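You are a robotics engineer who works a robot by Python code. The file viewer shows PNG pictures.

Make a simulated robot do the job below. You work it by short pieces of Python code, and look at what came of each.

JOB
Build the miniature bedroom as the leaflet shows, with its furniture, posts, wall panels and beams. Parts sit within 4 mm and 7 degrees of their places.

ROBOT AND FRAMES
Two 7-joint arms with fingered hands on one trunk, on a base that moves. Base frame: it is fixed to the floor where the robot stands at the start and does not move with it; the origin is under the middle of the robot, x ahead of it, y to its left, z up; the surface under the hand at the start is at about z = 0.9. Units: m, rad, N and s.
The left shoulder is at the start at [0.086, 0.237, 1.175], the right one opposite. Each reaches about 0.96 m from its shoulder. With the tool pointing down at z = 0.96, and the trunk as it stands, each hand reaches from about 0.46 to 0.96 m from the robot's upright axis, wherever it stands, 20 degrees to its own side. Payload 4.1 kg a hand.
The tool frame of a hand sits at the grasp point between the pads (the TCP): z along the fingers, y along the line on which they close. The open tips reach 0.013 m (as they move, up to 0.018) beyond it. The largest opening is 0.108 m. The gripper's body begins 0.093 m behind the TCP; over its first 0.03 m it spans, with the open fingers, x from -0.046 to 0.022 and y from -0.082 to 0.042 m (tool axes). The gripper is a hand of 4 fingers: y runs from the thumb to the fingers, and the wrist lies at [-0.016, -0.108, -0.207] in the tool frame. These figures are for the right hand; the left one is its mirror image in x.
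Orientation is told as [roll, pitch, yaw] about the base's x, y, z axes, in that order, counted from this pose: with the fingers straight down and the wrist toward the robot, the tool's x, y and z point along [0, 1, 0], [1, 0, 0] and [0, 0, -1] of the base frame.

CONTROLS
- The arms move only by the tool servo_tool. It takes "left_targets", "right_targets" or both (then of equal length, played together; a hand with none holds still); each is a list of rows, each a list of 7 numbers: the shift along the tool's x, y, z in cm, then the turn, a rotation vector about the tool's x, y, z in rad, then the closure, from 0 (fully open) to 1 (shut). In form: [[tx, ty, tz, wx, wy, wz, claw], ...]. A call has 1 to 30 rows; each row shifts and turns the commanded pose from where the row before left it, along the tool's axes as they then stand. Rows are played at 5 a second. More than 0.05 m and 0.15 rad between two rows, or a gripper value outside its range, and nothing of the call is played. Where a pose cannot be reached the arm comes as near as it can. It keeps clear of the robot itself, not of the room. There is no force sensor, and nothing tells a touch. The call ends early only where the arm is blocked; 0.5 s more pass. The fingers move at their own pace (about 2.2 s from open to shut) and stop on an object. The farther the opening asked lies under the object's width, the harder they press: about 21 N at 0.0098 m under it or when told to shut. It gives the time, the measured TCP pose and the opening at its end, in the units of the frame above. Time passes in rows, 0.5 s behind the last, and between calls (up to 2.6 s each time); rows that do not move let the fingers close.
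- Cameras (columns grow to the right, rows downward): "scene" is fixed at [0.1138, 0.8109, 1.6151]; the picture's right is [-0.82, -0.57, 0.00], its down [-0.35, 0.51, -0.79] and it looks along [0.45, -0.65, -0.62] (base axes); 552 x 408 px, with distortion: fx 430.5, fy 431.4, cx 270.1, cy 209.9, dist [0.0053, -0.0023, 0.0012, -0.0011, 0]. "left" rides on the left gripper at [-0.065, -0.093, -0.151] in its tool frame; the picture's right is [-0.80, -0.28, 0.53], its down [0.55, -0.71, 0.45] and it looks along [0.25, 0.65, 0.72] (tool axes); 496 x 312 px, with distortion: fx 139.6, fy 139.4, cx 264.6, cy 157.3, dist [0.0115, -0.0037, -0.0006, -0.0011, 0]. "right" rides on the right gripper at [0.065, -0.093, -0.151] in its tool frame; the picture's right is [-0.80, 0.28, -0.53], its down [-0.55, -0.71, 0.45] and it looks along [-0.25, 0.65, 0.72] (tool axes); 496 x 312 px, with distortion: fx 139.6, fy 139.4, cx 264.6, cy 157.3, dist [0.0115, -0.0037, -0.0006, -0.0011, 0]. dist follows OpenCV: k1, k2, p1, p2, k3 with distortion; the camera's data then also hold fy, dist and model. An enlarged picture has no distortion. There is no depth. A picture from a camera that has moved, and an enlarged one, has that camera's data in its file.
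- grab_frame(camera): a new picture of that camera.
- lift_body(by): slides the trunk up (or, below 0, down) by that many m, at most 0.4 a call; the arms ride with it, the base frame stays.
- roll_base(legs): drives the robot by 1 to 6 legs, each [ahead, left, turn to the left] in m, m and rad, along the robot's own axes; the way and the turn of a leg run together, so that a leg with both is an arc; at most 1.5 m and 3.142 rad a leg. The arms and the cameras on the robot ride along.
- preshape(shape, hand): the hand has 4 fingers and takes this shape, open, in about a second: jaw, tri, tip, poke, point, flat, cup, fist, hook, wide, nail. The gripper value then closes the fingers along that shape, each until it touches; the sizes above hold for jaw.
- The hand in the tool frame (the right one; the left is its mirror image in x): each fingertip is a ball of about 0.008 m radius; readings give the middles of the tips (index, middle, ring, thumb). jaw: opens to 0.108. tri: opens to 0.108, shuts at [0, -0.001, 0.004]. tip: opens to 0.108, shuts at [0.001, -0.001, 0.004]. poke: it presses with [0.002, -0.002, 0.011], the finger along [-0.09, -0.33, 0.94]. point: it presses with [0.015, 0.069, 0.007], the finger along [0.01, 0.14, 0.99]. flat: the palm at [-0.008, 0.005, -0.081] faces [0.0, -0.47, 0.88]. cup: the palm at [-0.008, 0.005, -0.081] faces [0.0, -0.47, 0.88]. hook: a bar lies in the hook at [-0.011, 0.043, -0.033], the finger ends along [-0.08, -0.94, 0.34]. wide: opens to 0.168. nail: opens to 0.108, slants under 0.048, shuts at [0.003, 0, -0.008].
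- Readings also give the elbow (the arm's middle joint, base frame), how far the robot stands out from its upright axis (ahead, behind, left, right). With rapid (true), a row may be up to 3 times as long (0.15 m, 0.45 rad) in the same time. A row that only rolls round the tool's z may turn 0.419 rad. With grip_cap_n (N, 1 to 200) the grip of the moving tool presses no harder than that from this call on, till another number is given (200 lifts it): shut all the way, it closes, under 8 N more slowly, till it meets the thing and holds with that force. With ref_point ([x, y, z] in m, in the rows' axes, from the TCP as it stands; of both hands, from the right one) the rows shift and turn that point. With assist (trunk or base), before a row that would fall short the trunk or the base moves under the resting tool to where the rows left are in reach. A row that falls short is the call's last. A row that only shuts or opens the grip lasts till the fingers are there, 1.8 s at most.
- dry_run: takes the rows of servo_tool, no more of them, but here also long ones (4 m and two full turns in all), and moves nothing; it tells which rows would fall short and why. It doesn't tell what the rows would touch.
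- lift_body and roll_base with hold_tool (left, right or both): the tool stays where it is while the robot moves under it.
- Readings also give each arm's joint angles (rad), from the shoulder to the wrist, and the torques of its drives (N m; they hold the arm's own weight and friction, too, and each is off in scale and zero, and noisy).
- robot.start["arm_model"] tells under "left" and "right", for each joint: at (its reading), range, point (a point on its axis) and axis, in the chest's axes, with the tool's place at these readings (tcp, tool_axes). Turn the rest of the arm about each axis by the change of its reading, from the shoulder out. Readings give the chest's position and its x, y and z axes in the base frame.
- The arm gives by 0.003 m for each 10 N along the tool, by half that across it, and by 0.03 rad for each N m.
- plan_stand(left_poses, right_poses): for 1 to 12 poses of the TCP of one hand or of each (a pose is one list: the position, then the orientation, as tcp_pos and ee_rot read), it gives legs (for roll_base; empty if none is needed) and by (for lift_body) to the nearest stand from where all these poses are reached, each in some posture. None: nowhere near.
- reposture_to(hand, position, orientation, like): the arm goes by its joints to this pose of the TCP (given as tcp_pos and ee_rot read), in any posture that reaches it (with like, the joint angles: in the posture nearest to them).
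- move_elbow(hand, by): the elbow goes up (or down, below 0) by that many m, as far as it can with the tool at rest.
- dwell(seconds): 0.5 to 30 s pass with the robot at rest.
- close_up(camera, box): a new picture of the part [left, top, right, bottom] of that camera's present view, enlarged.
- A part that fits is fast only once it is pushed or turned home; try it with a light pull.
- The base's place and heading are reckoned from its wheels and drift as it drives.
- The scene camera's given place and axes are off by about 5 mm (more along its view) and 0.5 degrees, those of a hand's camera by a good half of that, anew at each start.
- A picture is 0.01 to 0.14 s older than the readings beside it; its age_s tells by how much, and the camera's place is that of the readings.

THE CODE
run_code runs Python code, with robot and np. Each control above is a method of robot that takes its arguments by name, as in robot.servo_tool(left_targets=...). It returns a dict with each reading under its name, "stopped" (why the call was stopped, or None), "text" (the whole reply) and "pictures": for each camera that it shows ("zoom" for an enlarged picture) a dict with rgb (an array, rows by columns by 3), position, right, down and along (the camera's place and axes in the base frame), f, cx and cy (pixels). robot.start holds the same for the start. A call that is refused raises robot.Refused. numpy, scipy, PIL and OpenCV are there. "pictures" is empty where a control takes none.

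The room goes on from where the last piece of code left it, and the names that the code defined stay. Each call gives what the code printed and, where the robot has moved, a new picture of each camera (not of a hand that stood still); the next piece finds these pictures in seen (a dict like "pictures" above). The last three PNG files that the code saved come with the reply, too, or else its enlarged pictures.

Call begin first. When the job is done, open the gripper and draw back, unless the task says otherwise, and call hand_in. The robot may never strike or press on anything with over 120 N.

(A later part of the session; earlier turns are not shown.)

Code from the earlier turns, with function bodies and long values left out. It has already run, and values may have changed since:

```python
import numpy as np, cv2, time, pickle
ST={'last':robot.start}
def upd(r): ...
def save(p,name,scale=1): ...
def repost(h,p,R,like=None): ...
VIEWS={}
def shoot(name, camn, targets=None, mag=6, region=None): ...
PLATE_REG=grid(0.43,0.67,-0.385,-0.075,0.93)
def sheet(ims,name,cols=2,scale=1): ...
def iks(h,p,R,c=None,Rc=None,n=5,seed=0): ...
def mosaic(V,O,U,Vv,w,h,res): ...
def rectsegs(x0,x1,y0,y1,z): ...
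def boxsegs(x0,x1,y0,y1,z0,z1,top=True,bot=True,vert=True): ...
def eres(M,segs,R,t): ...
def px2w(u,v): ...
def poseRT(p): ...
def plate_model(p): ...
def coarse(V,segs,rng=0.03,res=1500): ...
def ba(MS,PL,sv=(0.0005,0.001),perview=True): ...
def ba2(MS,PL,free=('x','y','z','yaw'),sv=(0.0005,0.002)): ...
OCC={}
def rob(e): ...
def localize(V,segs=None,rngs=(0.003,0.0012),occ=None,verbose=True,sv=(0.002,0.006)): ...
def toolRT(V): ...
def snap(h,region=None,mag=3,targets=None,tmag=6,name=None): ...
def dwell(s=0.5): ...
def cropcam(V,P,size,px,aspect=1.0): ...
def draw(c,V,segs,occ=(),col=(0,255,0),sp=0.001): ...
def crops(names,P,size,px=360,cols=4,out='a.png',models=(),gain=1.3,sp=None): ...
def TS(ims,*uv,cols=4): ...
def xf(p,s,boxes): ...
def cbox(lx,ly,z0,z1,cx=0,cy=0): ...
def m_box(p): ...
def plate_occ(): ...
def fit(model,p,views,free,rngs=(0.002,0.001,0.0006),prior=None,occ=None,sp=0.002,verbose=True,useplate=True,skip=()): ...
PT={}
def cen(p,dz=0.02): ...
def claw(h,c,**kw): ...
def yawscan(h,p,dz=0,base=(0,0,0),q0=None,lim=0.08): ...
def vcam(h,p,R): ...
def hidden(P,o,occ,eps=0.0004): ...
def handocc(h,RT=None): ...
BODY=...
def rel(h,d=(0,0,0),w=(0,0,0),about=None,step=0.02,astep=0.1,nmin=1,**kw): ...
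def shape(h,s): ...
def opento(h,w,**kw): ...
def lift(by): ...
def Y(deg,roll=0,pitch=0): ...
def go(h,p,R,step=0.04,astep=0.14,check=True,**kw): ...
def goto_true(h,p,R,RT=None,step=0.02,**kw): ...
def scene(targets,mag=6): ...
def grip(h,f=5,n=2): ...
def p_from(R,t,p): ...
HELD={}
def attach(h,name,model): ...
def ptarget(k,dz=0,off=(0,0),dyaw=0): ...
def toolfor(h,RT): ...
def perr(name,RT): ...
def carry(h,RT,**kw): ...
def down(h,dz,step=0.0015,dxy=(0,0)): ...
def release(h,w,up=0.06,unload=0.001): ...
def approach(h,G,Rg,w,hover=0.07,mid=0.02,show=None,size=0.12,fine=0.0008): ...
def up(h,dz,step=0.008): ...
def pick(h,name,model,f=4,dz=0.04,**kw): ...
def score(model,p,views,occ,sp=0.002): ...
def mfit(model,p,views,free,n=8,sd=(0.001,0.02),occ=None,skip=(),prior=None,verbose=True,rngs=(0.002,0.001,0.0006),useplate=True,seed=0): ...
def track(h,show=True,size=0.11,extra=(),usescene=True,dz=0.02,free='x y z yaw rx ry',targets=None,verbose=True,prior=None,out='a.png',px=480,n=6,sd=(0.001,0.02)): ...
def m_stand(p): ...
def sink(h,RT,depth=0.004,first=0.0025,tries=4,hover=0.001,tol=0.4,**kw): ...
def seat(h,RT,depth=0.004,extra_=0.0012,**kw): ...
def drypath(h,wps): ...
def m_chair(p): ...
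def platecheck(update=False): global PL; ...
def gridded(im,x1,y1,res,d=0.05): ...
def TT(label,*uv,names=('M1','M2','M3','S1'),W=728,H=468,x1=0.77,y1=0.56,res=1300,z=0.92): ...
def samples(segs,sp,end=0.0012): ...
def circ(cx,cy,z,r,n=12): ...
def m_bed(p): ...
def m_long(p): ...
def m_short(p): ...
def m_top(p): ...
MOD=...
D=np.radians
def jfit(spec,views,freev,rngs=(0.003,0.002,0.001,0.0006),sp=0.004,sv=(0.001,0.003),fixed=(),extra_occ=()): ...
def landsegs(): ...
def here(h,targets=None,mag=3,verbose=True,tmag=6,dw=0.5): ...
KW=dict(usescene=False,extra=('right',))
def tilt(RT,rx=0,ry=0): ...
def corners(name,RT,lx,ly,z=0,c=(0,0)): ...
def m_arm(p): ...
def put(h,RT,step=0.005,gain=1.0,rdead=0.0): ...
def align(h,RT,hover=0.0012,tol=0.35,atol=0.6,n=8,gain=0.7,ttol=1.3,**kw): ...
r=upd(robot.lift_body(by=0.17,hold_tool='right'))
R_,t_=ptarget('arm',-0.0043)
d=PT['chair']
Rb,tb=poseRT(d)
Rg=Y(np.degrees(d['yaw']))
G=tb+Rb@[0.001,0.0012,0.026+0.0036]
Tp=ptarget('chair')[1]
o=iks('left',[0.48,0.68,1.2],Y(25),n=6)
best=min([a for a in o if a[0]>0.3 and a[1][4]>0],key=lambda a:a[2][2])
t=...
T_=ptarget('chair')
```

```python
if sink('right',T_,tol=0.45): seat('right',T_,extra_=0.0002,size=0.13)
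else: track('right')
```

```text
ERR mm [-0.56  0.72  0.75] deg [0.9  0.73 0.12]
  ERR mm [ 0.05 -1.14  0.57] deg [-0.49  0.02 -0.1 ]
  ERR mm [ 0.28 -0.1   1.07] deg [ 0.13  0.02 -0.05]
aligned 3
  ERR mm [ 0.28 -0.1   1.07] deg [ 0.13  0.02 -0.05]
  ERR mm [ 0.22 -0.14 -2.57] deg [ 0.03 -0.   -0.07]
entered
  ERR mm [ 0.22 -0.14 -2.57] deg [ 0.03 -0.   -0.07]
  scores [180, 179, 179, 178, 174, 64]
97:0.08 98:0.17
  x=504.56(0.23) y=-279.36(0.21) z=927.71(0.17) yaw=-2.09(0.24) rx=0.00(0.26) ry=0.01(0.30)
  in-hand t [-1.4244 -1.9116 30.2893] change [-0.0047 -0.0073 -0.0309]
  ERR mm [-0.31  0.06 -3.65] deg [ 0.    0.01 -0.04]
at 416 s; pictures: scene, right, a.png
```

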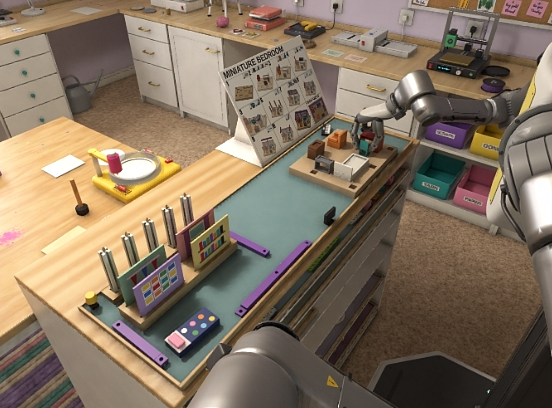

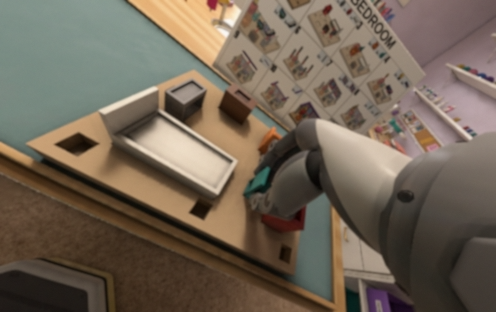

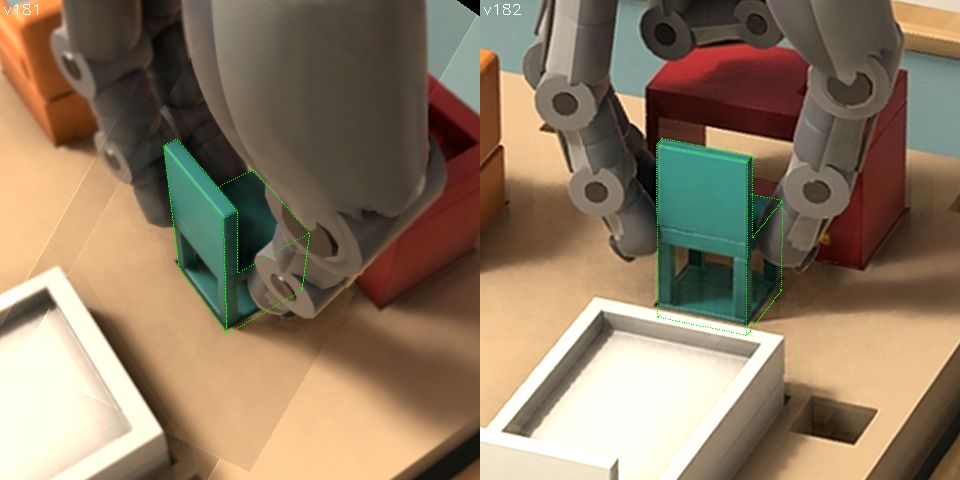

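```python
release('right',0.042,0.085,unload=0)
go('right',[0.58,-0.50,1.08],Y(40))
S=platecheck(); shoot(S['name'],'scene',targets=[cen(PT['arm']),cen(PT['chair'])]); here('right',[cen(PT['arm']),cen(PT['chair'])])
for k in('arm','chair'):
    PT[k]=mfit(MOD[k],PT[k],[S,ST['right_V']],'x y z yaw rx ry'.split(),n=4,skip=(k,),occ=ST['right_V']['occ'],verbose=False); perr(k,ptarget(k)); OCC[k]=MOD[k](PT[k])[1][0]
crops([S,ST['right_V']],[0.55,-0.27,0.95],0.17,480,2,models=[MOD[k](PT[k]) for k in('arm','chair')],gain=1.1)
d=PT['matt']; Rb,tb=poseRT(d); Rg=Y(np.degrees(d['yaw'])); G=tb+Rb@[0.0005,0.001,0.0145+0.0036]
go('left',[0.48,0.62,1.10],Y(15))
Tp=ptarget('bed')[1]
print(drypath('left',[(G+[0,0,0.12],Rg),(G,Rg),(G+[0,0,0.1],Rg),([0.56,0.15,1.03],Y(-20)),(Tp+[0,0,0.1],Y(-2)),(Tp+[0,0,0.03],Y(-2))]))
```

```text
right at [ 0.577  -0.5033  1.0771] err mm [-3.  -3.3 -2.9] rot err [0.     0.     0.0029] w 0.0415 t 421.0
   q [0.29, 1.325, -0.096, 1.801, 1.62, -1.196, -0.379]
plate shift mm 0.02 0.06 deg 0.016
loc n 453 med 0.151 inl 0.60 dv [-1.2502  0.4718 -0.408   1.0247 -1.9332  0.0487]
true [ 0.5777 -0.5025  1.0772] rpy deg [-0.2526  0.1546 40.0367] read-true [-1.1851 -0.8607 -0.0276]
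  ERR mm [-1.25  0.36 -3.6 ] deg [-0.41  2.01 -0.59]
  ERR mm [-0.15 -0.74 -3.46] deg [-1.79 -0.69 -0.24]
left at [0.4823 0.6216 1.1042] err mm [2.3 1.6 4.2] rot err [-0.0026 -0.0017  0.0052] w 0.0661 t 423.8
   q [-0.258, 1.288, 0.408, 2.049, 1.061, -1.269, 0.567]
every row is in reach
at 424 s; pictures: scene, right, left, a.png
```

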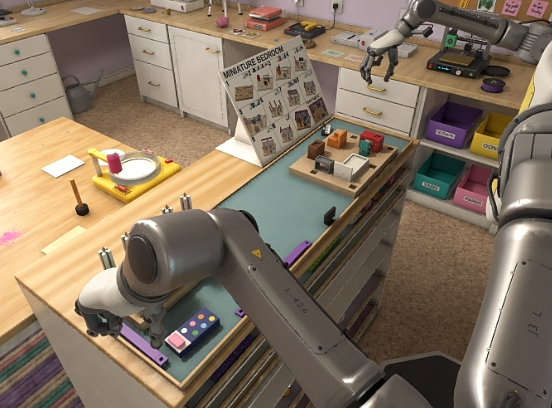

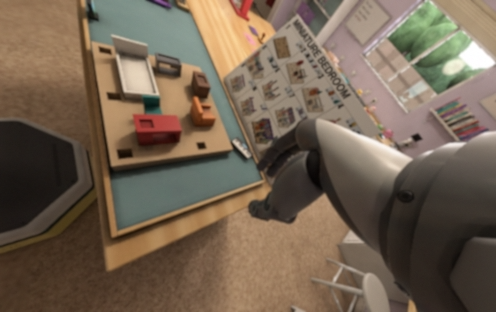

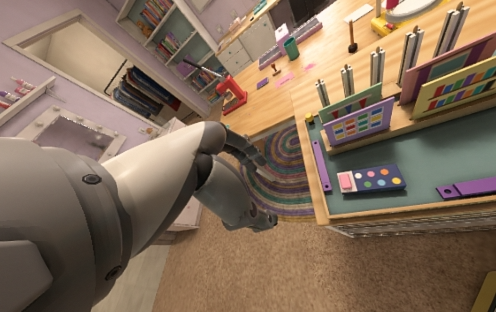

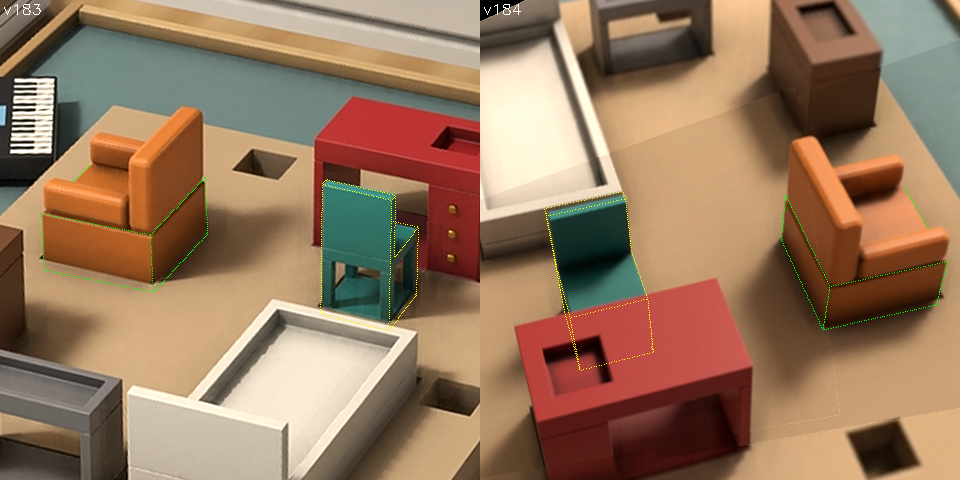

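```python
V=snap('right',PLATE_REG,5,[cen(PT['arm']),cen(PT['chair'])]); V['poly']=BODY['right']; localize(V,occ=[handocc('right')],rngs=(0.003,0.002,0.001,0.0006))
qa=p_from(*ptarget('arm',-0.0043),PT['arm']); qc=p_from(*ptarget('chair',-0.0043),PT['chair'])
ims=crops([S,V],cen(qa,0.025),0.075,480,out=None,models=[m_arm(qa)],gain=1.2)+crops([S,V],cen(qc,0.025),0.075,480,out=None,models=[m_chair(qc)],gain=1.2)
sheet(ims,'a.png',2)
for k,q in(('arm',qa),('chair',qc)):
    PT[k]=mfit(MOD[k],q,[S,V],'x y z yaw rx ry'.split(),n=4,skip=(k,),occ=[handocc('right')]); perr(k,ptarget(k))
```

```text
loc n 449 med 0.038 inl 0.85 dv [-0.8444  0.1302 -0.519   1.4567 -0.7477 -0.7845]
  scores [128, 123, 122, 122]
103:0.25 94:0.22
  x=599.50(0.13) y=-282.62(0.24) z=927.59(0.13) yaw=-2.58(0.28) rx=-0.38(0.36) ry=2.32(0.29)
  ERR mm [-1.29  0.23 -3.78] deg [-0.47  2.31 -0.53]
  scores [187, 187, 187, 116]
137:0.19 114:0.22
  x=504.74(0.12) y=-280.21(0.28) z=926.97(0.09) yaw=-1.69(0.36) rx=-0.65(0.33) ry=-0.28(0.19)
  ERR mm [-0.1  -0.78 -4.4 ] deg [-0.64 -0.3   0.36]
at 424 s; pictures: a.png
```

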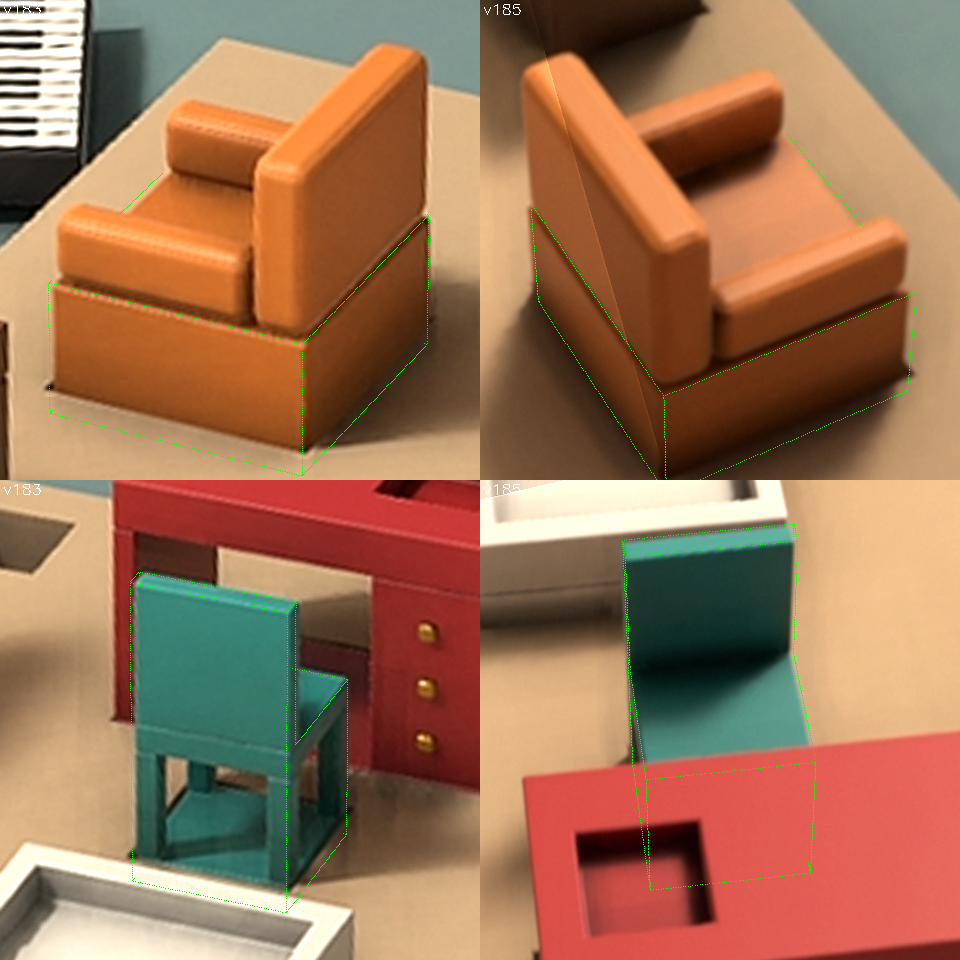

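```python
localize.__defaults__=(None,(0.003,0.0015,0.0007),None,True,(0.002,0.006))
PT['arm']=p_from(*ptarget('arm',-0.0043,off=(-0.0006,0)),PT['arm'])
for k in('arm','chair'): OCC[k]=MOD[k](PT[k])[1][0]
def m_matt(p):
    b=cbox(p['lx'],p['ly'],0,p['h']); s=boxsegs(*b)
    if 'sy' in p: s+=[[[-p['lx']/2,p['sy'],p['h']],[p['lx']/2,p['sy'],p['h']]]]
    for i in range(6):
        if 'dx%d'%i in p: s+=circ(p['dx%d'%i],p['dy%d'%i],p['h'],p['dr'])
    return xf(p,s,[b,cbox(0.032,0.02,p['h'],p['h']+0.006,0,0.038)])
MOD['matt']=m_matt
d=PT['matt']; Rb,tb=poseRT(d)
im=mosaic(VIEWS['M3'],tb+Rb@[0.03,0.06,d['h']],-Rb[:,1],-Rb[:,0],0.12,0.06,5000); save(im,'b.png')
opento('left',0.058)
approach('left',G,Rg,0.058,hover=0.11,fine=0.001,show=[m_matt(d)],size=0.15)
```

```text
left at [0.5178 0.4875 1.034 ] err mm [ 0.4125  0.8175 -1.6   ] rot err [ 0.0028  0.0067 -0.0003] w 0.0584 t 426.6
   q [-0.072, 1.23, 0.045, 2.168, 1.009, -1.15, 0.442]
mid err [-1.1169  1.1594 19.8222]
err [-0.6178 -1.0001 -0.5557] [ 0.1749 -0.0953 -0.079 ]
err [-0.1621 -0.3632 -0.2934] [ 0.1718 -0.1047 -0.0797]
at 432 s; pictures: scene, left, b.png, a.png
```

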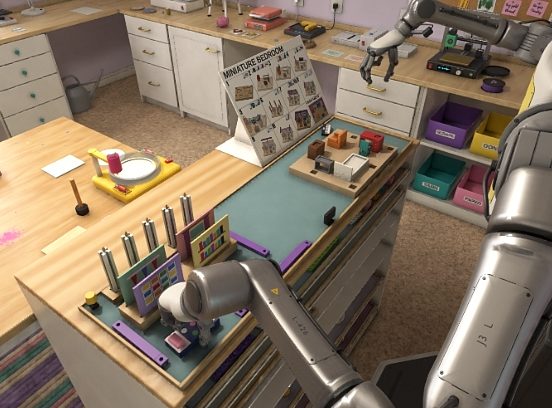

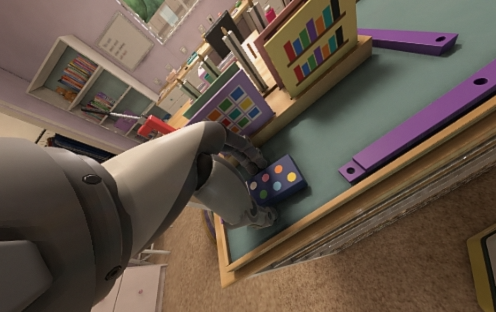

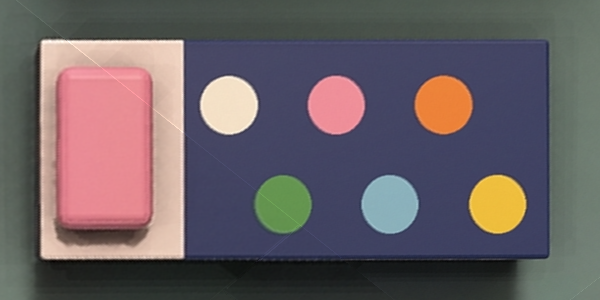

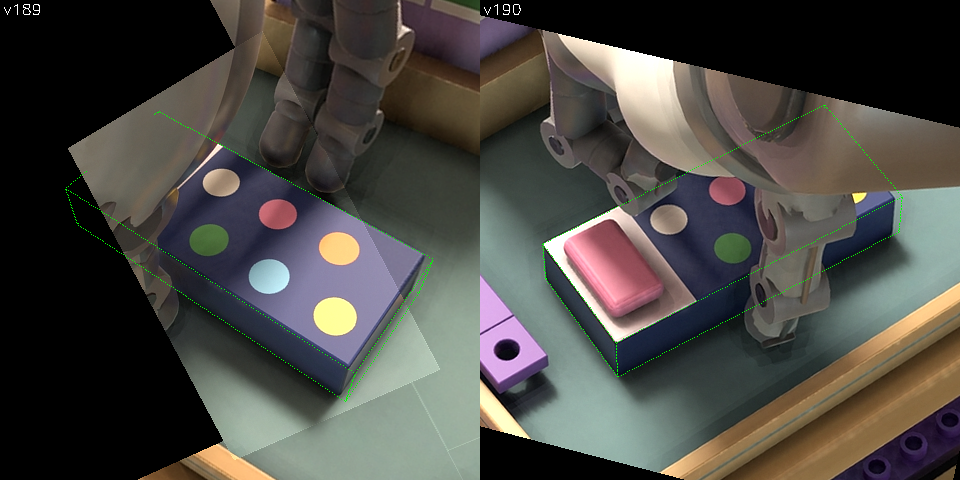

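```python
d=PT['matt']; Rb,tb=poseRT(d); t2=tb+Rb@[0,0.0011,0]; d.update(x=t2[0],y=t2[1],ly=0.102,sy=0.0221,dr=0.0058)
for i,(u,v) in enumerate([(229,105),(336,105),(443,105),(283,204),(390,204),(497,204)]): d['dx%d'%i]=(150-v)/5000; d['dy%d'%i]=(294.5-u)/5000
PT['matt']=fit(m_matt,d,['M2','M3','S1',ST['left_V']],'x y yaw lx ly h sy dr'.split()+['d%s%d'%(a,i) for i in range(6) for a in 'xy'],(0.001,0.0006),skip=('matt',),occ=ST['left_V']['occ'])
OCC.pop('matt'); attach('left','matt',m_matt); HELD['left']['targets']=[[0,-0.028,0.01],[0,0.02,0.01]]
grip('left',7); up('left',0.008,0.004); up('left',0.035); track('left',size=0.14,n=8)
```

```text
250:0.12 171:0.10 190:0.08 216:0.11
  x=516.91(0.03) y=486.83(0.03) yaw=-6.93(0.05) lx=43.50(0.06) ly=101.89(0.06) h=18.55(0.05) sy=22.33(0.06) dr=5.77(0.02) dx0=8.87(0.08) dy0=13.32(0.09) dx1=8.87(0.08) dy1=-8.16(0.09) dx2=8.86(0.08) dy2=-29.61(0.08) dx3=-10.99(0.10) dy3=2.54(0.11) dx4=-11.03(0.10) dy4=-18.75(0.10) dx5=-11.01(0.09) dy5=-40.30(0.08)
grip w 0.0403 [[-9.4, 26.2, 3.9], [9.6, 27.1, 3.9], [26.9, -4.1, -71.2], [1.6, -29.8, 3.2]]
  scores [580, 573, 573, 573, 572, 572, 571, 571]
223:0.10 256:0.10
  x=516.92(0.06) y=488.58(0.05) z=951.48(0.07) yaw=-7.61(0.07) rx=0.11(0.10) ry=-0.17(0.15)
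  in-hand t [ 0.2565 -0.6694 17.8677] change [-0.155  -0.2637  0.0602]
at 439 s; pictures: scene, left, a.png
```

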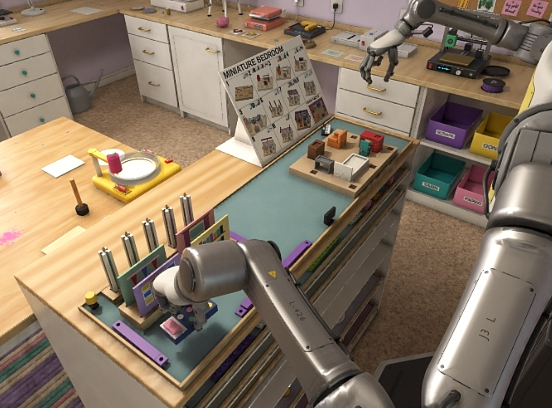

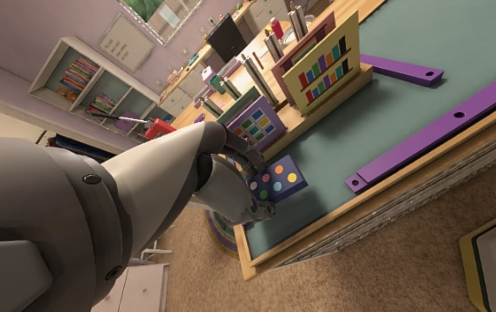

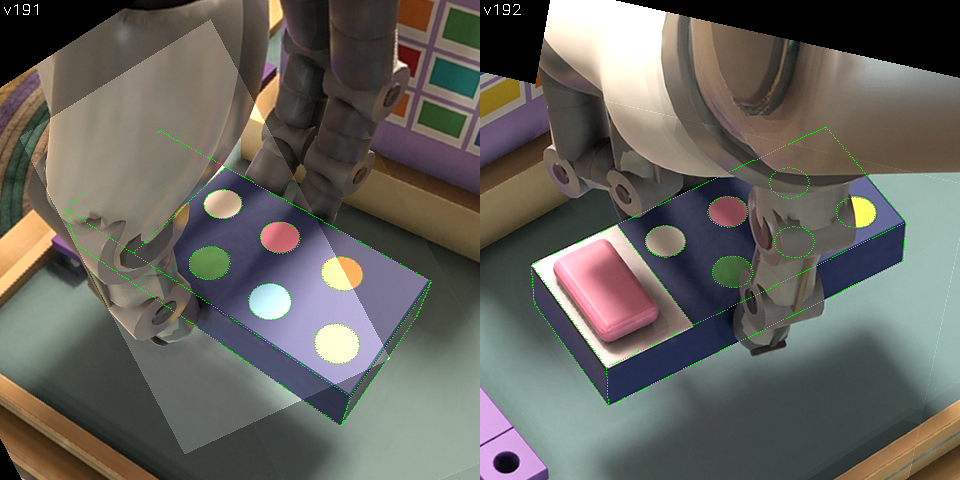

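```python
def rtarget(k,dz=0,off=(0,0)):
    p=PT[k]; R,t=poseRT(dict(p,rx=0,ry=0)); return R,t+R@[p.get('qx',0)+off[0],p.get('qy',0)+off[1],p['h']+dz]
up('left',0.08,0.02); go('left',[0.55,0.15,1.05],Y(-15),step=0.03)
carry('left',rtarget('bed',0.06),step=0.025)
track('left',size=0.14,show=False,verbose=False,**KW); perr('matt',rtarget('bed'))
for V in ST['views']: shoot(V['name'],V['cam'],targets=[rtarget('bed',0,(0,y))[1] for y in(-0.04,0,0.04)])
oc=ST['left_V']['occ']+m_matt(PT['matt'])[1]
PT['bed'].update(rx=0,ry=0)
q=fit(m_bed,PT['bed'],ST['views']+[S],'x y z yaw qlx qly qy'.split(),(0.001,0.0006),skip=('bed',),occ=oc)
crops(ST['views'],cen(PT['bed'],0.04),0.17,480,2,models=[m_bed(q),m_matt(PT['matt'])],gain=1.0);
```

```text
left at [0.5534 0.1495 1.0511] err mm [ 3.4 -0.5  1.1] rot err [ 0.0002 -0.0032  0.0048] w 0.0396 t 443.4
   q [0.627, 0.752, -0.702, 2.365, 0.565, -1.676, 0.955]
left at [ 0.4969 -0.1786  1.0283] err mm [-2.9746 -1.0975  0.2231] rot err [-0.0027 -0.0045 -0.0015] w 0.0403 t 447.5
   q [1.138, 0.082, -1.29, 1.902, 0.48, -1.923, 1.733]
  ERR mm [-1.63 -2.27 59.07] deg [-0.46  0.79 -0.27]
191:0.08 258:0.06 313:0.15
  x=499.06(0.02) y=-176.71(0.04) z=927.24(0.05) yaw=-2.10(0.03) qlx=45.65(0.07) qly=82.89(894.37) qy=-11.23(447.18)
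at 448 s; pictures: scene, left, a.png
```

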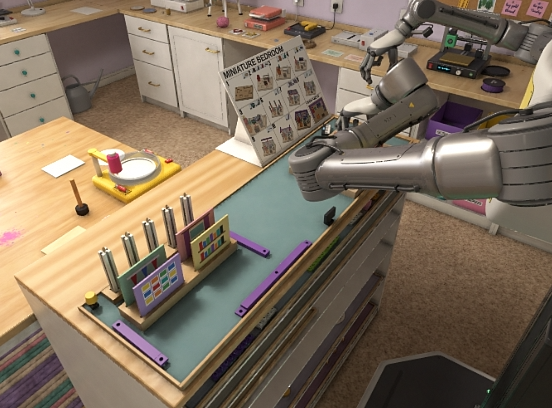

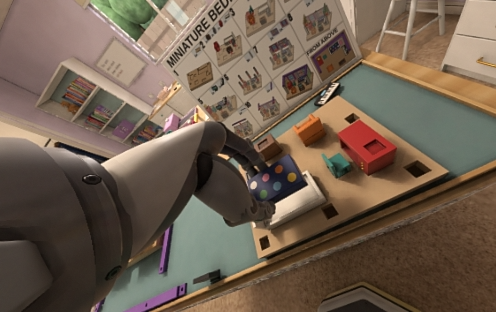

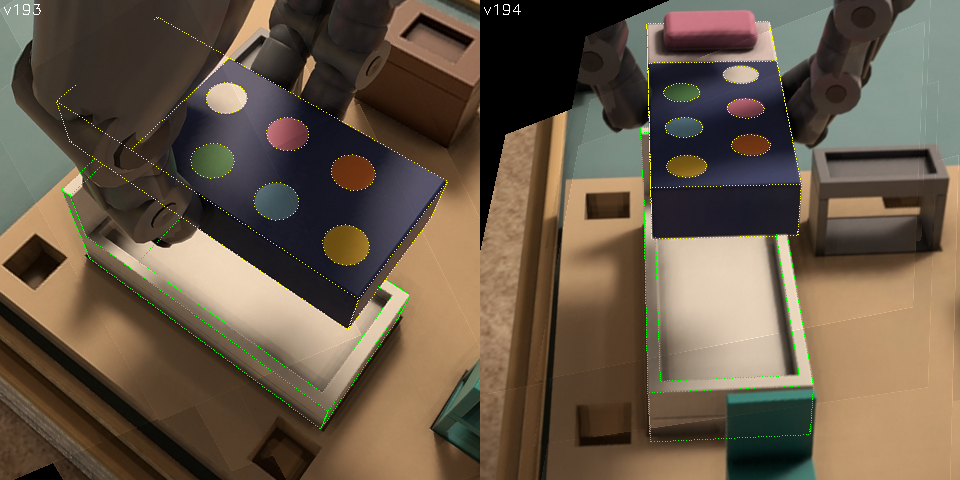

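```python
PT['bed'].update({k:q[k] for k in('x','y','z','yaw')}); PT['bed'].update(qlx=.0454,qly=.1034,qy=-0.001); OCC['bed']=m_bed(PT['bed'])[1][0]
T_=rtarget('bed')
put('left',tilt(rtarget('bed',0.03,(0,-0.001)),1.5),step=0.01); track('left',show=False,verbose=False,**KW); E=corners('matt',T_,.044,.102)
put('left',tilt(rtarget('bed',0.007,(0,0.0005)),1.5),step=0.007); track('left',show=False,verbose=False,**KW); E=corners('matt',T_,.044,.102)
ok=False
for i in range(7):
    put('left',tilt(rtarget('bed',0.0026,(0,0.0011)),1.5),gain=0.75,rdead=D(0.3)); track('left',show=False,verbose=False,**KW); E=corners('matt',T_,.044,.102)
    ok=np.abs(E[2:,0]).max()<0.45 and E[2:,1].min()>-0.1 and np.abs(E[:2,0]).max()<0.8
    if ok: break
if ok: down('left',E[2:,2].mean()/1000+0.0018)
track('left',size=0.14,**KW); E=corners('matt',T_,.044,.102); print(ST['last']['left_joint angles'])
```

```text
corners(++,-+,+-,--) [[0.2, 0.6, 31.4], [0.2, 0.8, 31.6], [-0.2, 0.6, 28.9], [-0.2, 0.8, 29.1]]
  corners(++,-+,+-,--) [[-1.3, 0.6, 8.7], [-1.3, 0.6, 9.0], [-1.4, 0.7, 5.6], [-1.4, 0.7, 5.8]]
  corners(++,-+,+-,--) [[-0.5, 0.3, 5.6], [-0.5, 0.3, 5.6], [-0.4, 0.4, 2.6], [-0.4, 0.4, 2.6]]
  scores [511, 510, 510, 510, 507, 398]
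174:0.08 291:0.15
  x=498.89(0.05) y=-176.83(0.05) z=950.57(0.06) yaw=-2.10(0.05) rx=1.60(0.09) ry=-0.06(0.15)
  in-hand t [ 0.0137 -0.8626 17.3679] change [-0.0361 -0.0527  0.0199]
  corners(++,-+,+-,--) [[-0.2, 0.8, 1.6], [-0.2, 0.9, 1.6], [-0.2, 0.9, -1.2], [-0.2, 0.9, -1.2]]
[1.258, 0.124, -1.534, 1.854, 0.564, -1.749, 1.936]
at 454 s; pictures: scene, left, a.png
```

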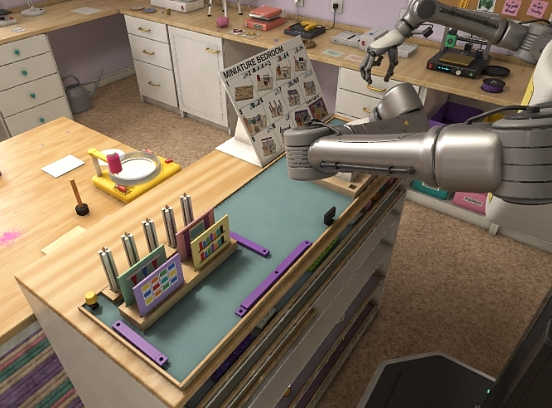

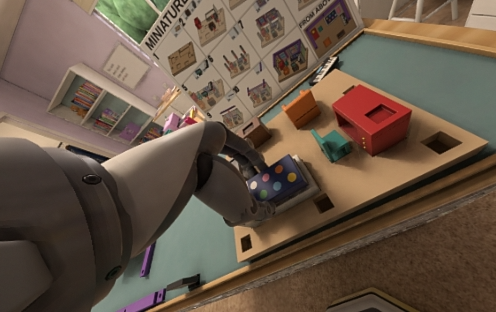

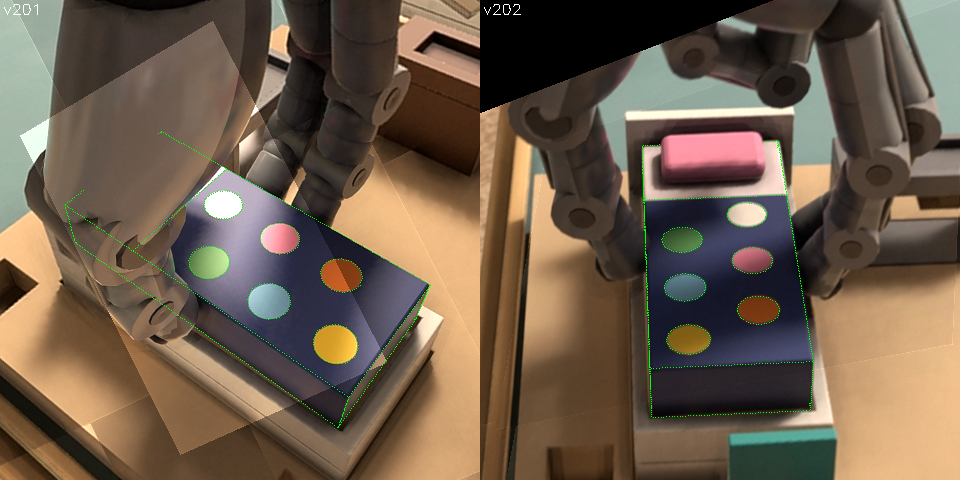

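```python
down('left',0.0006,dxy=(0.0001,-0.0012)); track('left',show=False,verbose=False,**KW); E=corners('matt',T_,.044,.102)
if E[:2,1].max()<0.5:
    put('left',rtarget('bed',-0.003,(0,-0.0002)),step=0.0015); track('left',size=0.14,**KW); E=corners('matt',T_,.044,.102)
else: save(seen['scene'],'a.png',0.1)
```

```text
corners(++,-+,+-,--) [[0.3, -0.9, 0.7], [0.3, -0.8, 0.4], [0.1, -0.9, -2.2], [0.1, -0.8, -2.5]]
  scores [491, 491, 491, 491, 491, 451]
171:0.10 259:0.10
  x=498.63(0.06) y=-177.13(0.05) z=947.60(0.06) yaw=-1.85(0.05) rx=-0.34(0.09) ry=0.02(0.17)
  in-hand t [-0.0718 -0.7985 17.4389] change [-0.0609  0.0236  0.1126]
  corners(++,-+,+-,--) [[-0.6, 0.7, -3.1], [-0.6, 0.5, -3.1], [-0.2, 0.7, -2.5], [-0.2, 0.5, -2.5]]
at 456 s; pictures: scene, a.png
```

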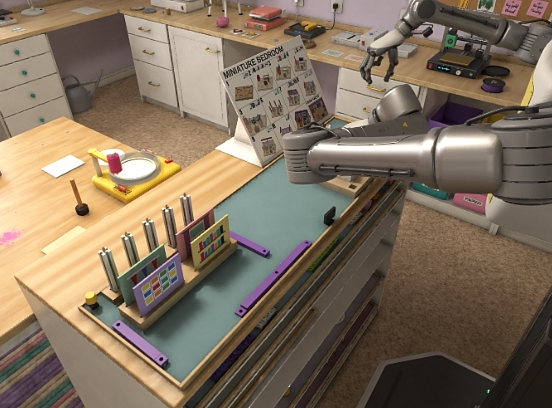

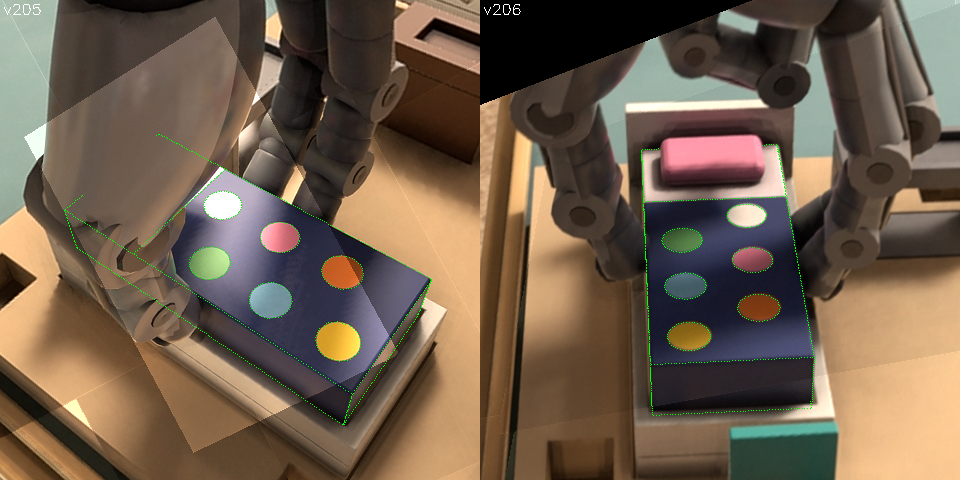

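```python
down('left',0.0025); track('left',show=False,verbose=False,**KW); E=corners('matt',T_,.044,.102)
opento('left',0.058); track('left',size=0.14,sd=(0.0015,0.01),**KW); E=corners('matt',T_,.044,.102)
R,t=ST['left_RT']; goto_true('left',t+[0,0,0.02],R,step=0.007); goto_true('left',t+[0,0,0.085],R,step=0.02)
HELD.pop('left'); OCC['matt']=m_matt(PT['matt'])[1][0]
go('left',[0.58,0.12,1.10],Y(-20)); go('left',[0.62,0.50,1.12],Y(0))
shape('left','tip')
S=scene([[0.735,0.55,0.925],[0.58,0.555,0.915]]); here('left',[[0.735,0.55,0.925],[0.58,0.555,0.915]])
crops(['M3','S1',ST['left_V']],[0.735,0.55,0.925],0.07,440,3,out='b.png');
```

```text
corners(++,-+,+-,--) [[0.4, 0.2, -5.0], [0.4, 0.1, -5.4], [0.6, 0.2, -4.1], [0.6, 0.1, -4.6]]
  scores [590, 590, 590, 590, 586, 235]
200:0.08 284:0.08
  x=499.12(0.06) y=-177.22(0.05) z=944.82(0.06) yaw=-1.74(0.05) rx=0.13(0.09) ry=0.60(0.15)
  in-hand t [ 0.317  -0.4838 17.4368] change [ 0.3308  0.3003 -0.2876]
  corners(++,-+,+-,--) [[-0.2, 0.6, -5.7], [-0.2, 0.3, -5.2], [0.4, 0.6, -5.9], [0.4, 0.4, -5.4]]
left at [0.5787 0.1205 1.1012] err mm [-1.3  0.5  1.2] rot err [ 0.      0.     -0.0029] w 0.0579 t 463.2
   q [1.379, 1.121, -1.463, 2.328, 0.82, -1.131, 1.37]
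left at [0.619  0.5025 1.1209] err mm [-1.   2.5  0.9] rot err [ 0.     0.002 -0.001] w 0.0579 t 466.2
   q [1.269, 1.703, -1.492, 1.97, 1.236, -0.702, 0.785]
loc n 1148 med 0.079 inl 0.85 dv [ 1.383   0.5004 -0.7253  0.8791 -0.3599 -1.4349]
true [0.6198 0.5022 1.1205] rpy deg [-0.0871  0.0745 -0.1762] read-true [-0.6919  0.1182  0.5398]
at 468 s; pictures: scene, left, a.png, b.png
```

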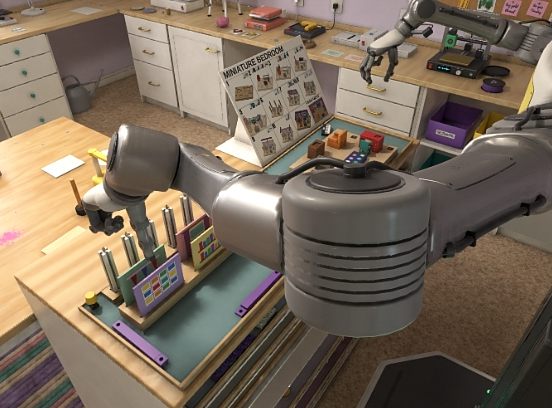

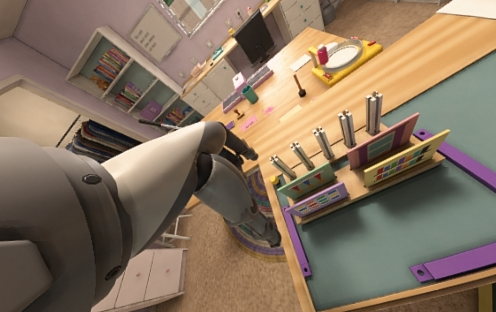

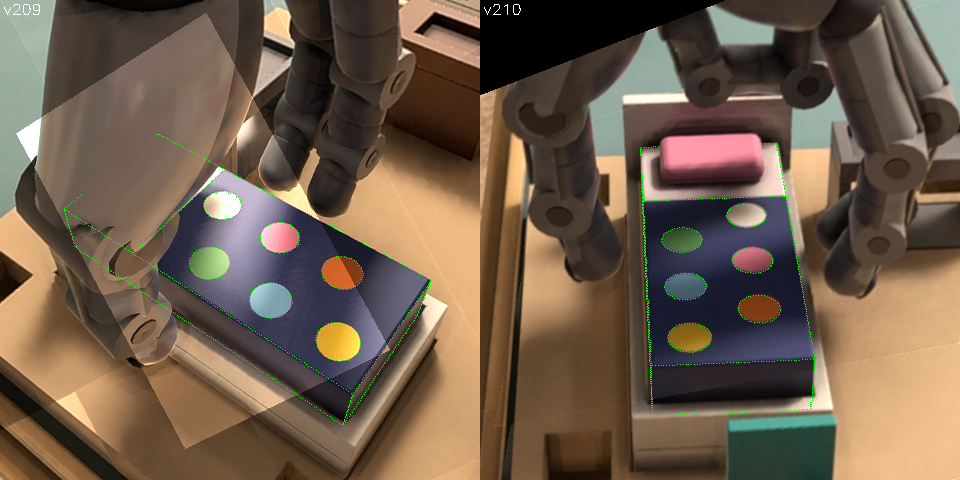

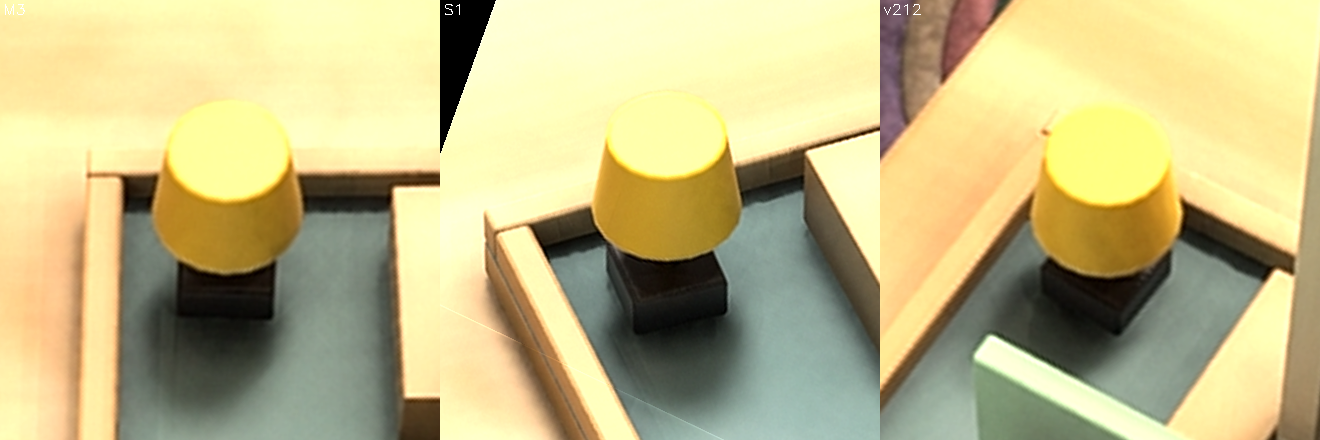

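```python
def m_floor(p):
    s=rectsegs(*cbox(p['qlx'],p['qly'],0,0,p.get('qx',0),p.get('qy',0))[:4],p['h']-p['qd'])
    a,b=p['qlx']/2,p['qly']/2; x,y=p.get('qx',0),p.get('qy',0); z0,z1=p['h']-0.01,p['h']
    return xf(p,s,[(x-a-.004,x-a,y-b,y+b,z0,z1),(x+a,x+a+.004,y-b,y+b,z0,z1),(x-a,x+a,y-b-.004,y-b,z0,z1),(x-a,x+a,y+b,y+b+.004,z0,z1)])
qb=dict(PT['bed']); qb.update(x=.54052,y=.33299,z=.90794,yaw=D(-168.39))
for qd in(0.004,0.006,0.008): fit(m_floor,dict(qb,qd=qd),['M1','M2','M3','S1'],['qd'],(0.0015,0.0006),skip=list(OCC))
for k in('desk','dresser','stand'): fit(m_floor,dict(PT[k],qd=0.005),[S,VIEWS['v185'],VIEWS['v193']],['qd'],(0.0015,0.0006),skip=list(OCC))
A=crops(['M3','S1',ST['left_V']],[0.735,0.55,0.925],0.07,440,3,out=None)
TS(A,(228,150),(668,135),(1108,155),cols=3); TS(A,(273,318),(727,314),(1118,332),cols=3); TS(A,(178,317),(638,331),(1042,289),cols=3); TS(A,(274,290),(727,282),cols=3);
def m_lamp(p):
    b=cbox(p['l'],p['l'],0,p['hb']); s=boxsegs(*b)+circ(0,0,p['h'],p['rt'],20)+circ(0,0,p['hs'],p['rb'],20)
    oc=[b]
    for z0,z1,r in((p['hs'],p['hs']+0.004,p['rb']),(p['hs']+0.004,p['h'],p['rt']+0.0005)):
        oc+=[cbox(2*r*np.cos(a),2*r*np.sin(a),z0,z1) for a in D(np.array([12,28,45,62,78]))]
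    return xf(p,s,oc)
MOD['lamp']=m_lamp
```

```text
69:0.11 141:0.13 120:0.22 68:0.07
  qd=5.79(0.07)
69:0.11 141:0.13 120:0.21 70:0.07
  qd=5.80(0.07)
70:0.08 141:0.13 118:0.22 70:0.07
  qd=5.84(0.07)
0 10:0.35 7:0.07
  qd=4.28(0.42)
0 8:0.14 16:0.05
  qd=5.21(0.23)
0 20:0.04 8:0.45
  qd=4.05(0.15)
[0.7351 0.5486 0.9433] [0.12, 0.06, 0.06]
[0.7268 0.5419 0.9083] [0.24, 0.4, 0.48]
[0.7277 0.5569 0.9089] [0.45, 0.16, 0.31]
[0.7283 0.5414 0.9138] [0.28, 0.28]
at 468 s; pictures: none, as the robot has not moved
```

```python
PT['lamp']=mfit(m_lamp,dict(x=.7351,y=.5488,z=0.9078,yaw=D(-3.5),l=.0158,hb=.006,h=.0355,rt=.0088,hs=.019,rb=.012),['M3','S1',ST['left_V']],'x y yaw hb h rt hs rb'.split(),n=4,occ=ST['left_V']['occ'])
d=PT['lamp']; OCC['lamp']=m_lamp(d)[1][0]
shape('left','tri')
Rg=Y(-5); G=np.array([d['x'],d['y'],d['z']+d['hs']+0.008+0.0036])+Rg@[0,0.0005,0]
r=upd(robot.lift_body(by=-0.13,hold_tool='both')); print(r['stopped'],r['chest position'])
Tp=rtarget('desk')[1]
print(drypath('left',[(G+[0,0,0.16],Rg),(G,Rg),(G+[0,0,0.16],Rg),([0.56,0.1,1.1],Y(-50)),(Tp+[0,0,0.1],Y(-93)),(Tp+[0,0,0.025],Y(-93))]))
crops(['M3','S1',ST['left_V']],[0.735,0.55,0.925],0.07,400,3,models=[m_lamp(d)],gain=1.0);
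```

```text
scores [237, 237, 237, 219]
78:0.11 68:0.09 70:0.15
  x=735.06(0.13) y=548.84(0.05) yaw=-5.54(0.75) hb=7.06(0.32) h=35.73(0.19) rt=9.38(0.08) hs=19.66(0.26) rb=11.94(0.10)
None [0.0053, 0.0004, 1.1781]
every row is in reach
at 471 s; pictures: scene, a.png
```

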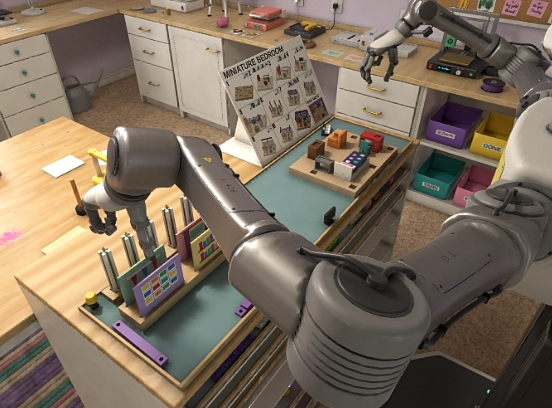

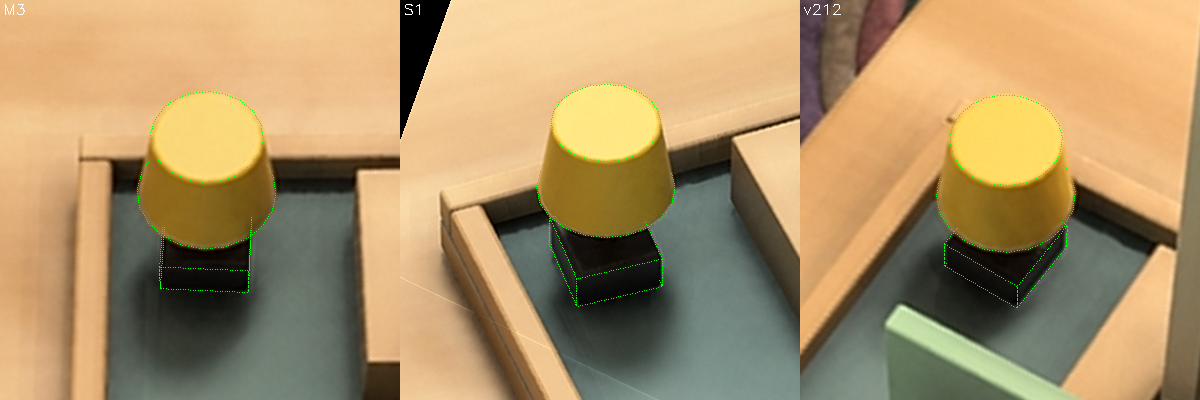

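```python
opento('left',0.04)
go('left',G+[0,0,0.14],Rg)
Rr,tr=poseRT(PT['prack']); PP=[tr+Rr@[0,y,0] for y in(-0.11,-0.055,0,0.055,0.11)]
here('left',[p+[0,0,z] for p in PP[1:] for z in(0.11,0.02)]); VA=ST['left_V']
A=crops([VA,'M2','M3','S1'],PP[3]+[0,0,0.105],0.05,360,4,out=None,gain=1.0)+crops([VA,'M2','M3','S1'],PP[4]+[0,0,0.02],0.05,360,4,out=None,gain=1.1)
sheet(A,'a.png',4)
```

```text
left at [0.7363 0.5486 1.0811] err mm [ 0.7411 -0.1983  2.037 ] rot err [ 0.0019 -0.0012  0.0023] w 0.0408 t 475.3
   q [1.463, 1.431, -1.403, 1.358, 1.691, -0.922, 0.183]
loc n 709 med 0.080 inl 0.81 dv [ 0.4752 -0.4248 -0.4896  4.5093 -0.0262 -2.1076]
true [0.7373 0.5491 1.0808] rpy deg [ 0.1807 -0.0076 -4.8422] read-true [-0.8002 -0.3566  0.45  ]
at 476 s; pictures: scene, left, a.png
```

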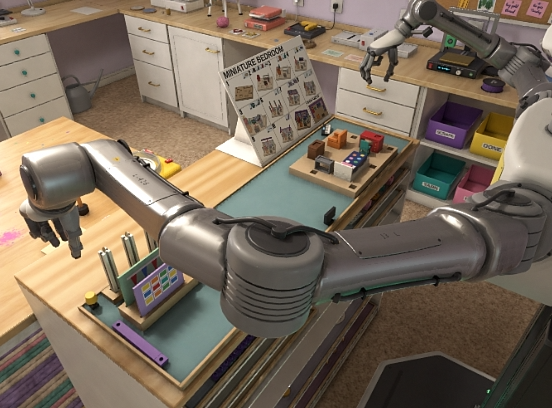

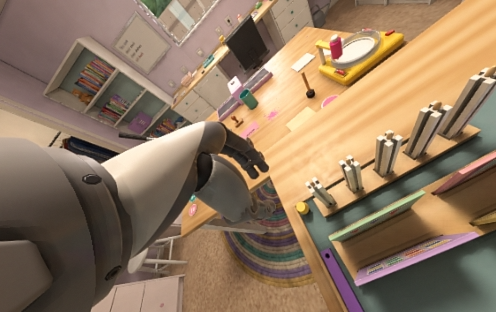

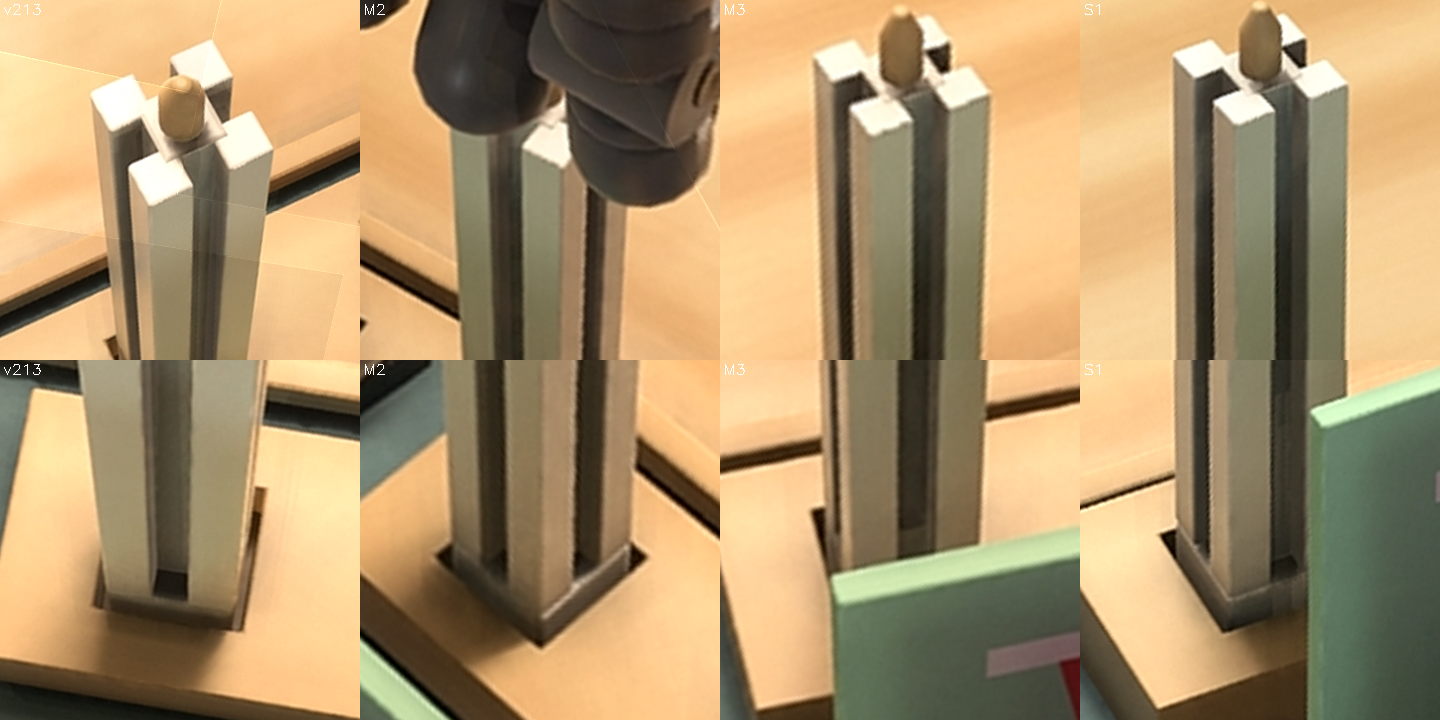

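```python
goto_true('left',G+[0,0,0.07],Rg,step=0.015); here('left',verbose=False)
goto_true('left',G+[0,0,0.025],Rg,step=0.012); R,t=here('left',verbose=False); print((t-G)*1000)
goto_true('left',G,Rg,step=0.007)
for i in range(3):
    R,t=here('left',[G+[0,0,-0.015]],verbose=False); print((t-G)*1000)
    if np.abs(t-G).max()<0.0008 or i==2: break
    goto_true('left',t+(G-t)*0.8,Rg)
crops([ST['left_V'],scene([G+[0,0,-0.01]])],G+[0,0,-0.005],0.10,480,2,models=[m_lamp(d)],gain=1.0); print(ST['last']['left_fingertips'])
```

```text
[-0.3959 -1.4675 26.1192]
[ 0.5638  0.7994 -0.0235]
[[-0.0099, 0.0285, 0.0041], [0.0085, 0.0281, 0.0045], [0.0272, -0.0085, -0.0603], [0.002, -0.0281, 0.003]]
at 482 s; pictures: scene, left, a.png
```

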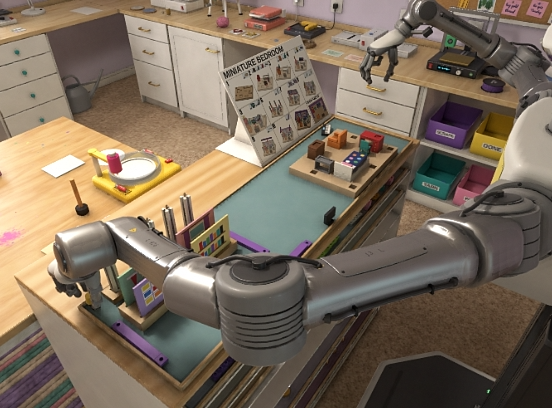

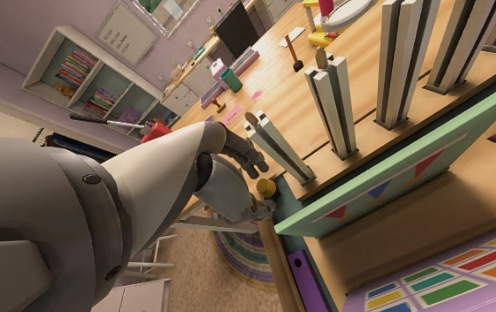

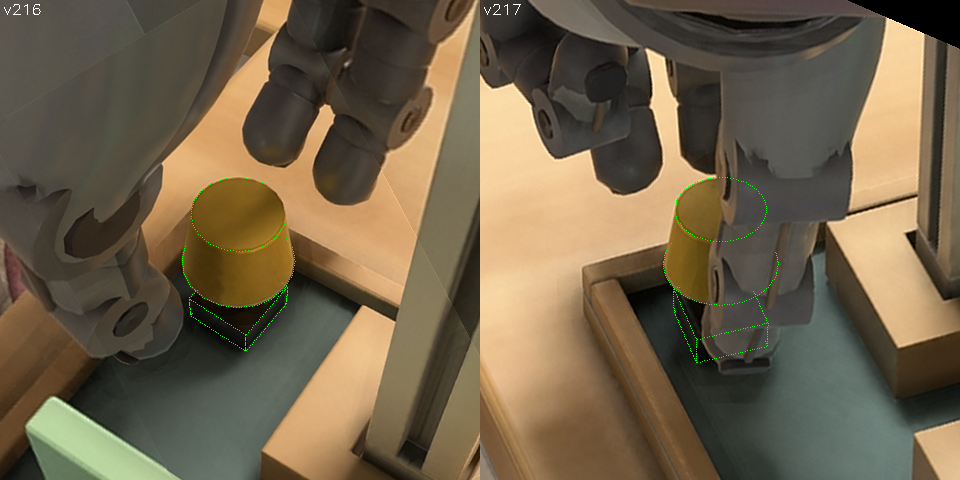

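```python
OCC.pop('lamp'); attach('left','lamp',m_lamp); opento('left',0.03); grip('left',3); up('left',0.012,0.004)
track('left',size=0.08,n=10,sd=(0.0012,0.04),usescene=False)
```

```text
grip w 0.0178 [[-9.8, 15.2, 4.8], [8.7, 11.6, 3.1], [26.9, -6.1, -64.7], [0.4, -18.0, 3.1]]
  scores [52, 25, 21, 17, 15, 10, 8, 7, 7, 7]
50:0.11
  x=735.61(0.47) y=546.11(0.25) z=920.43(0.80) yaw=-4.12(1.20) rx=1.19(0.33) ry=0.16(0.46)
  in-hand t [-3.7692 -0.3016 30.9725] change [-2.8538  0.5313 -0.2698]
at 487 s; pictures: scene, left, a.png
```

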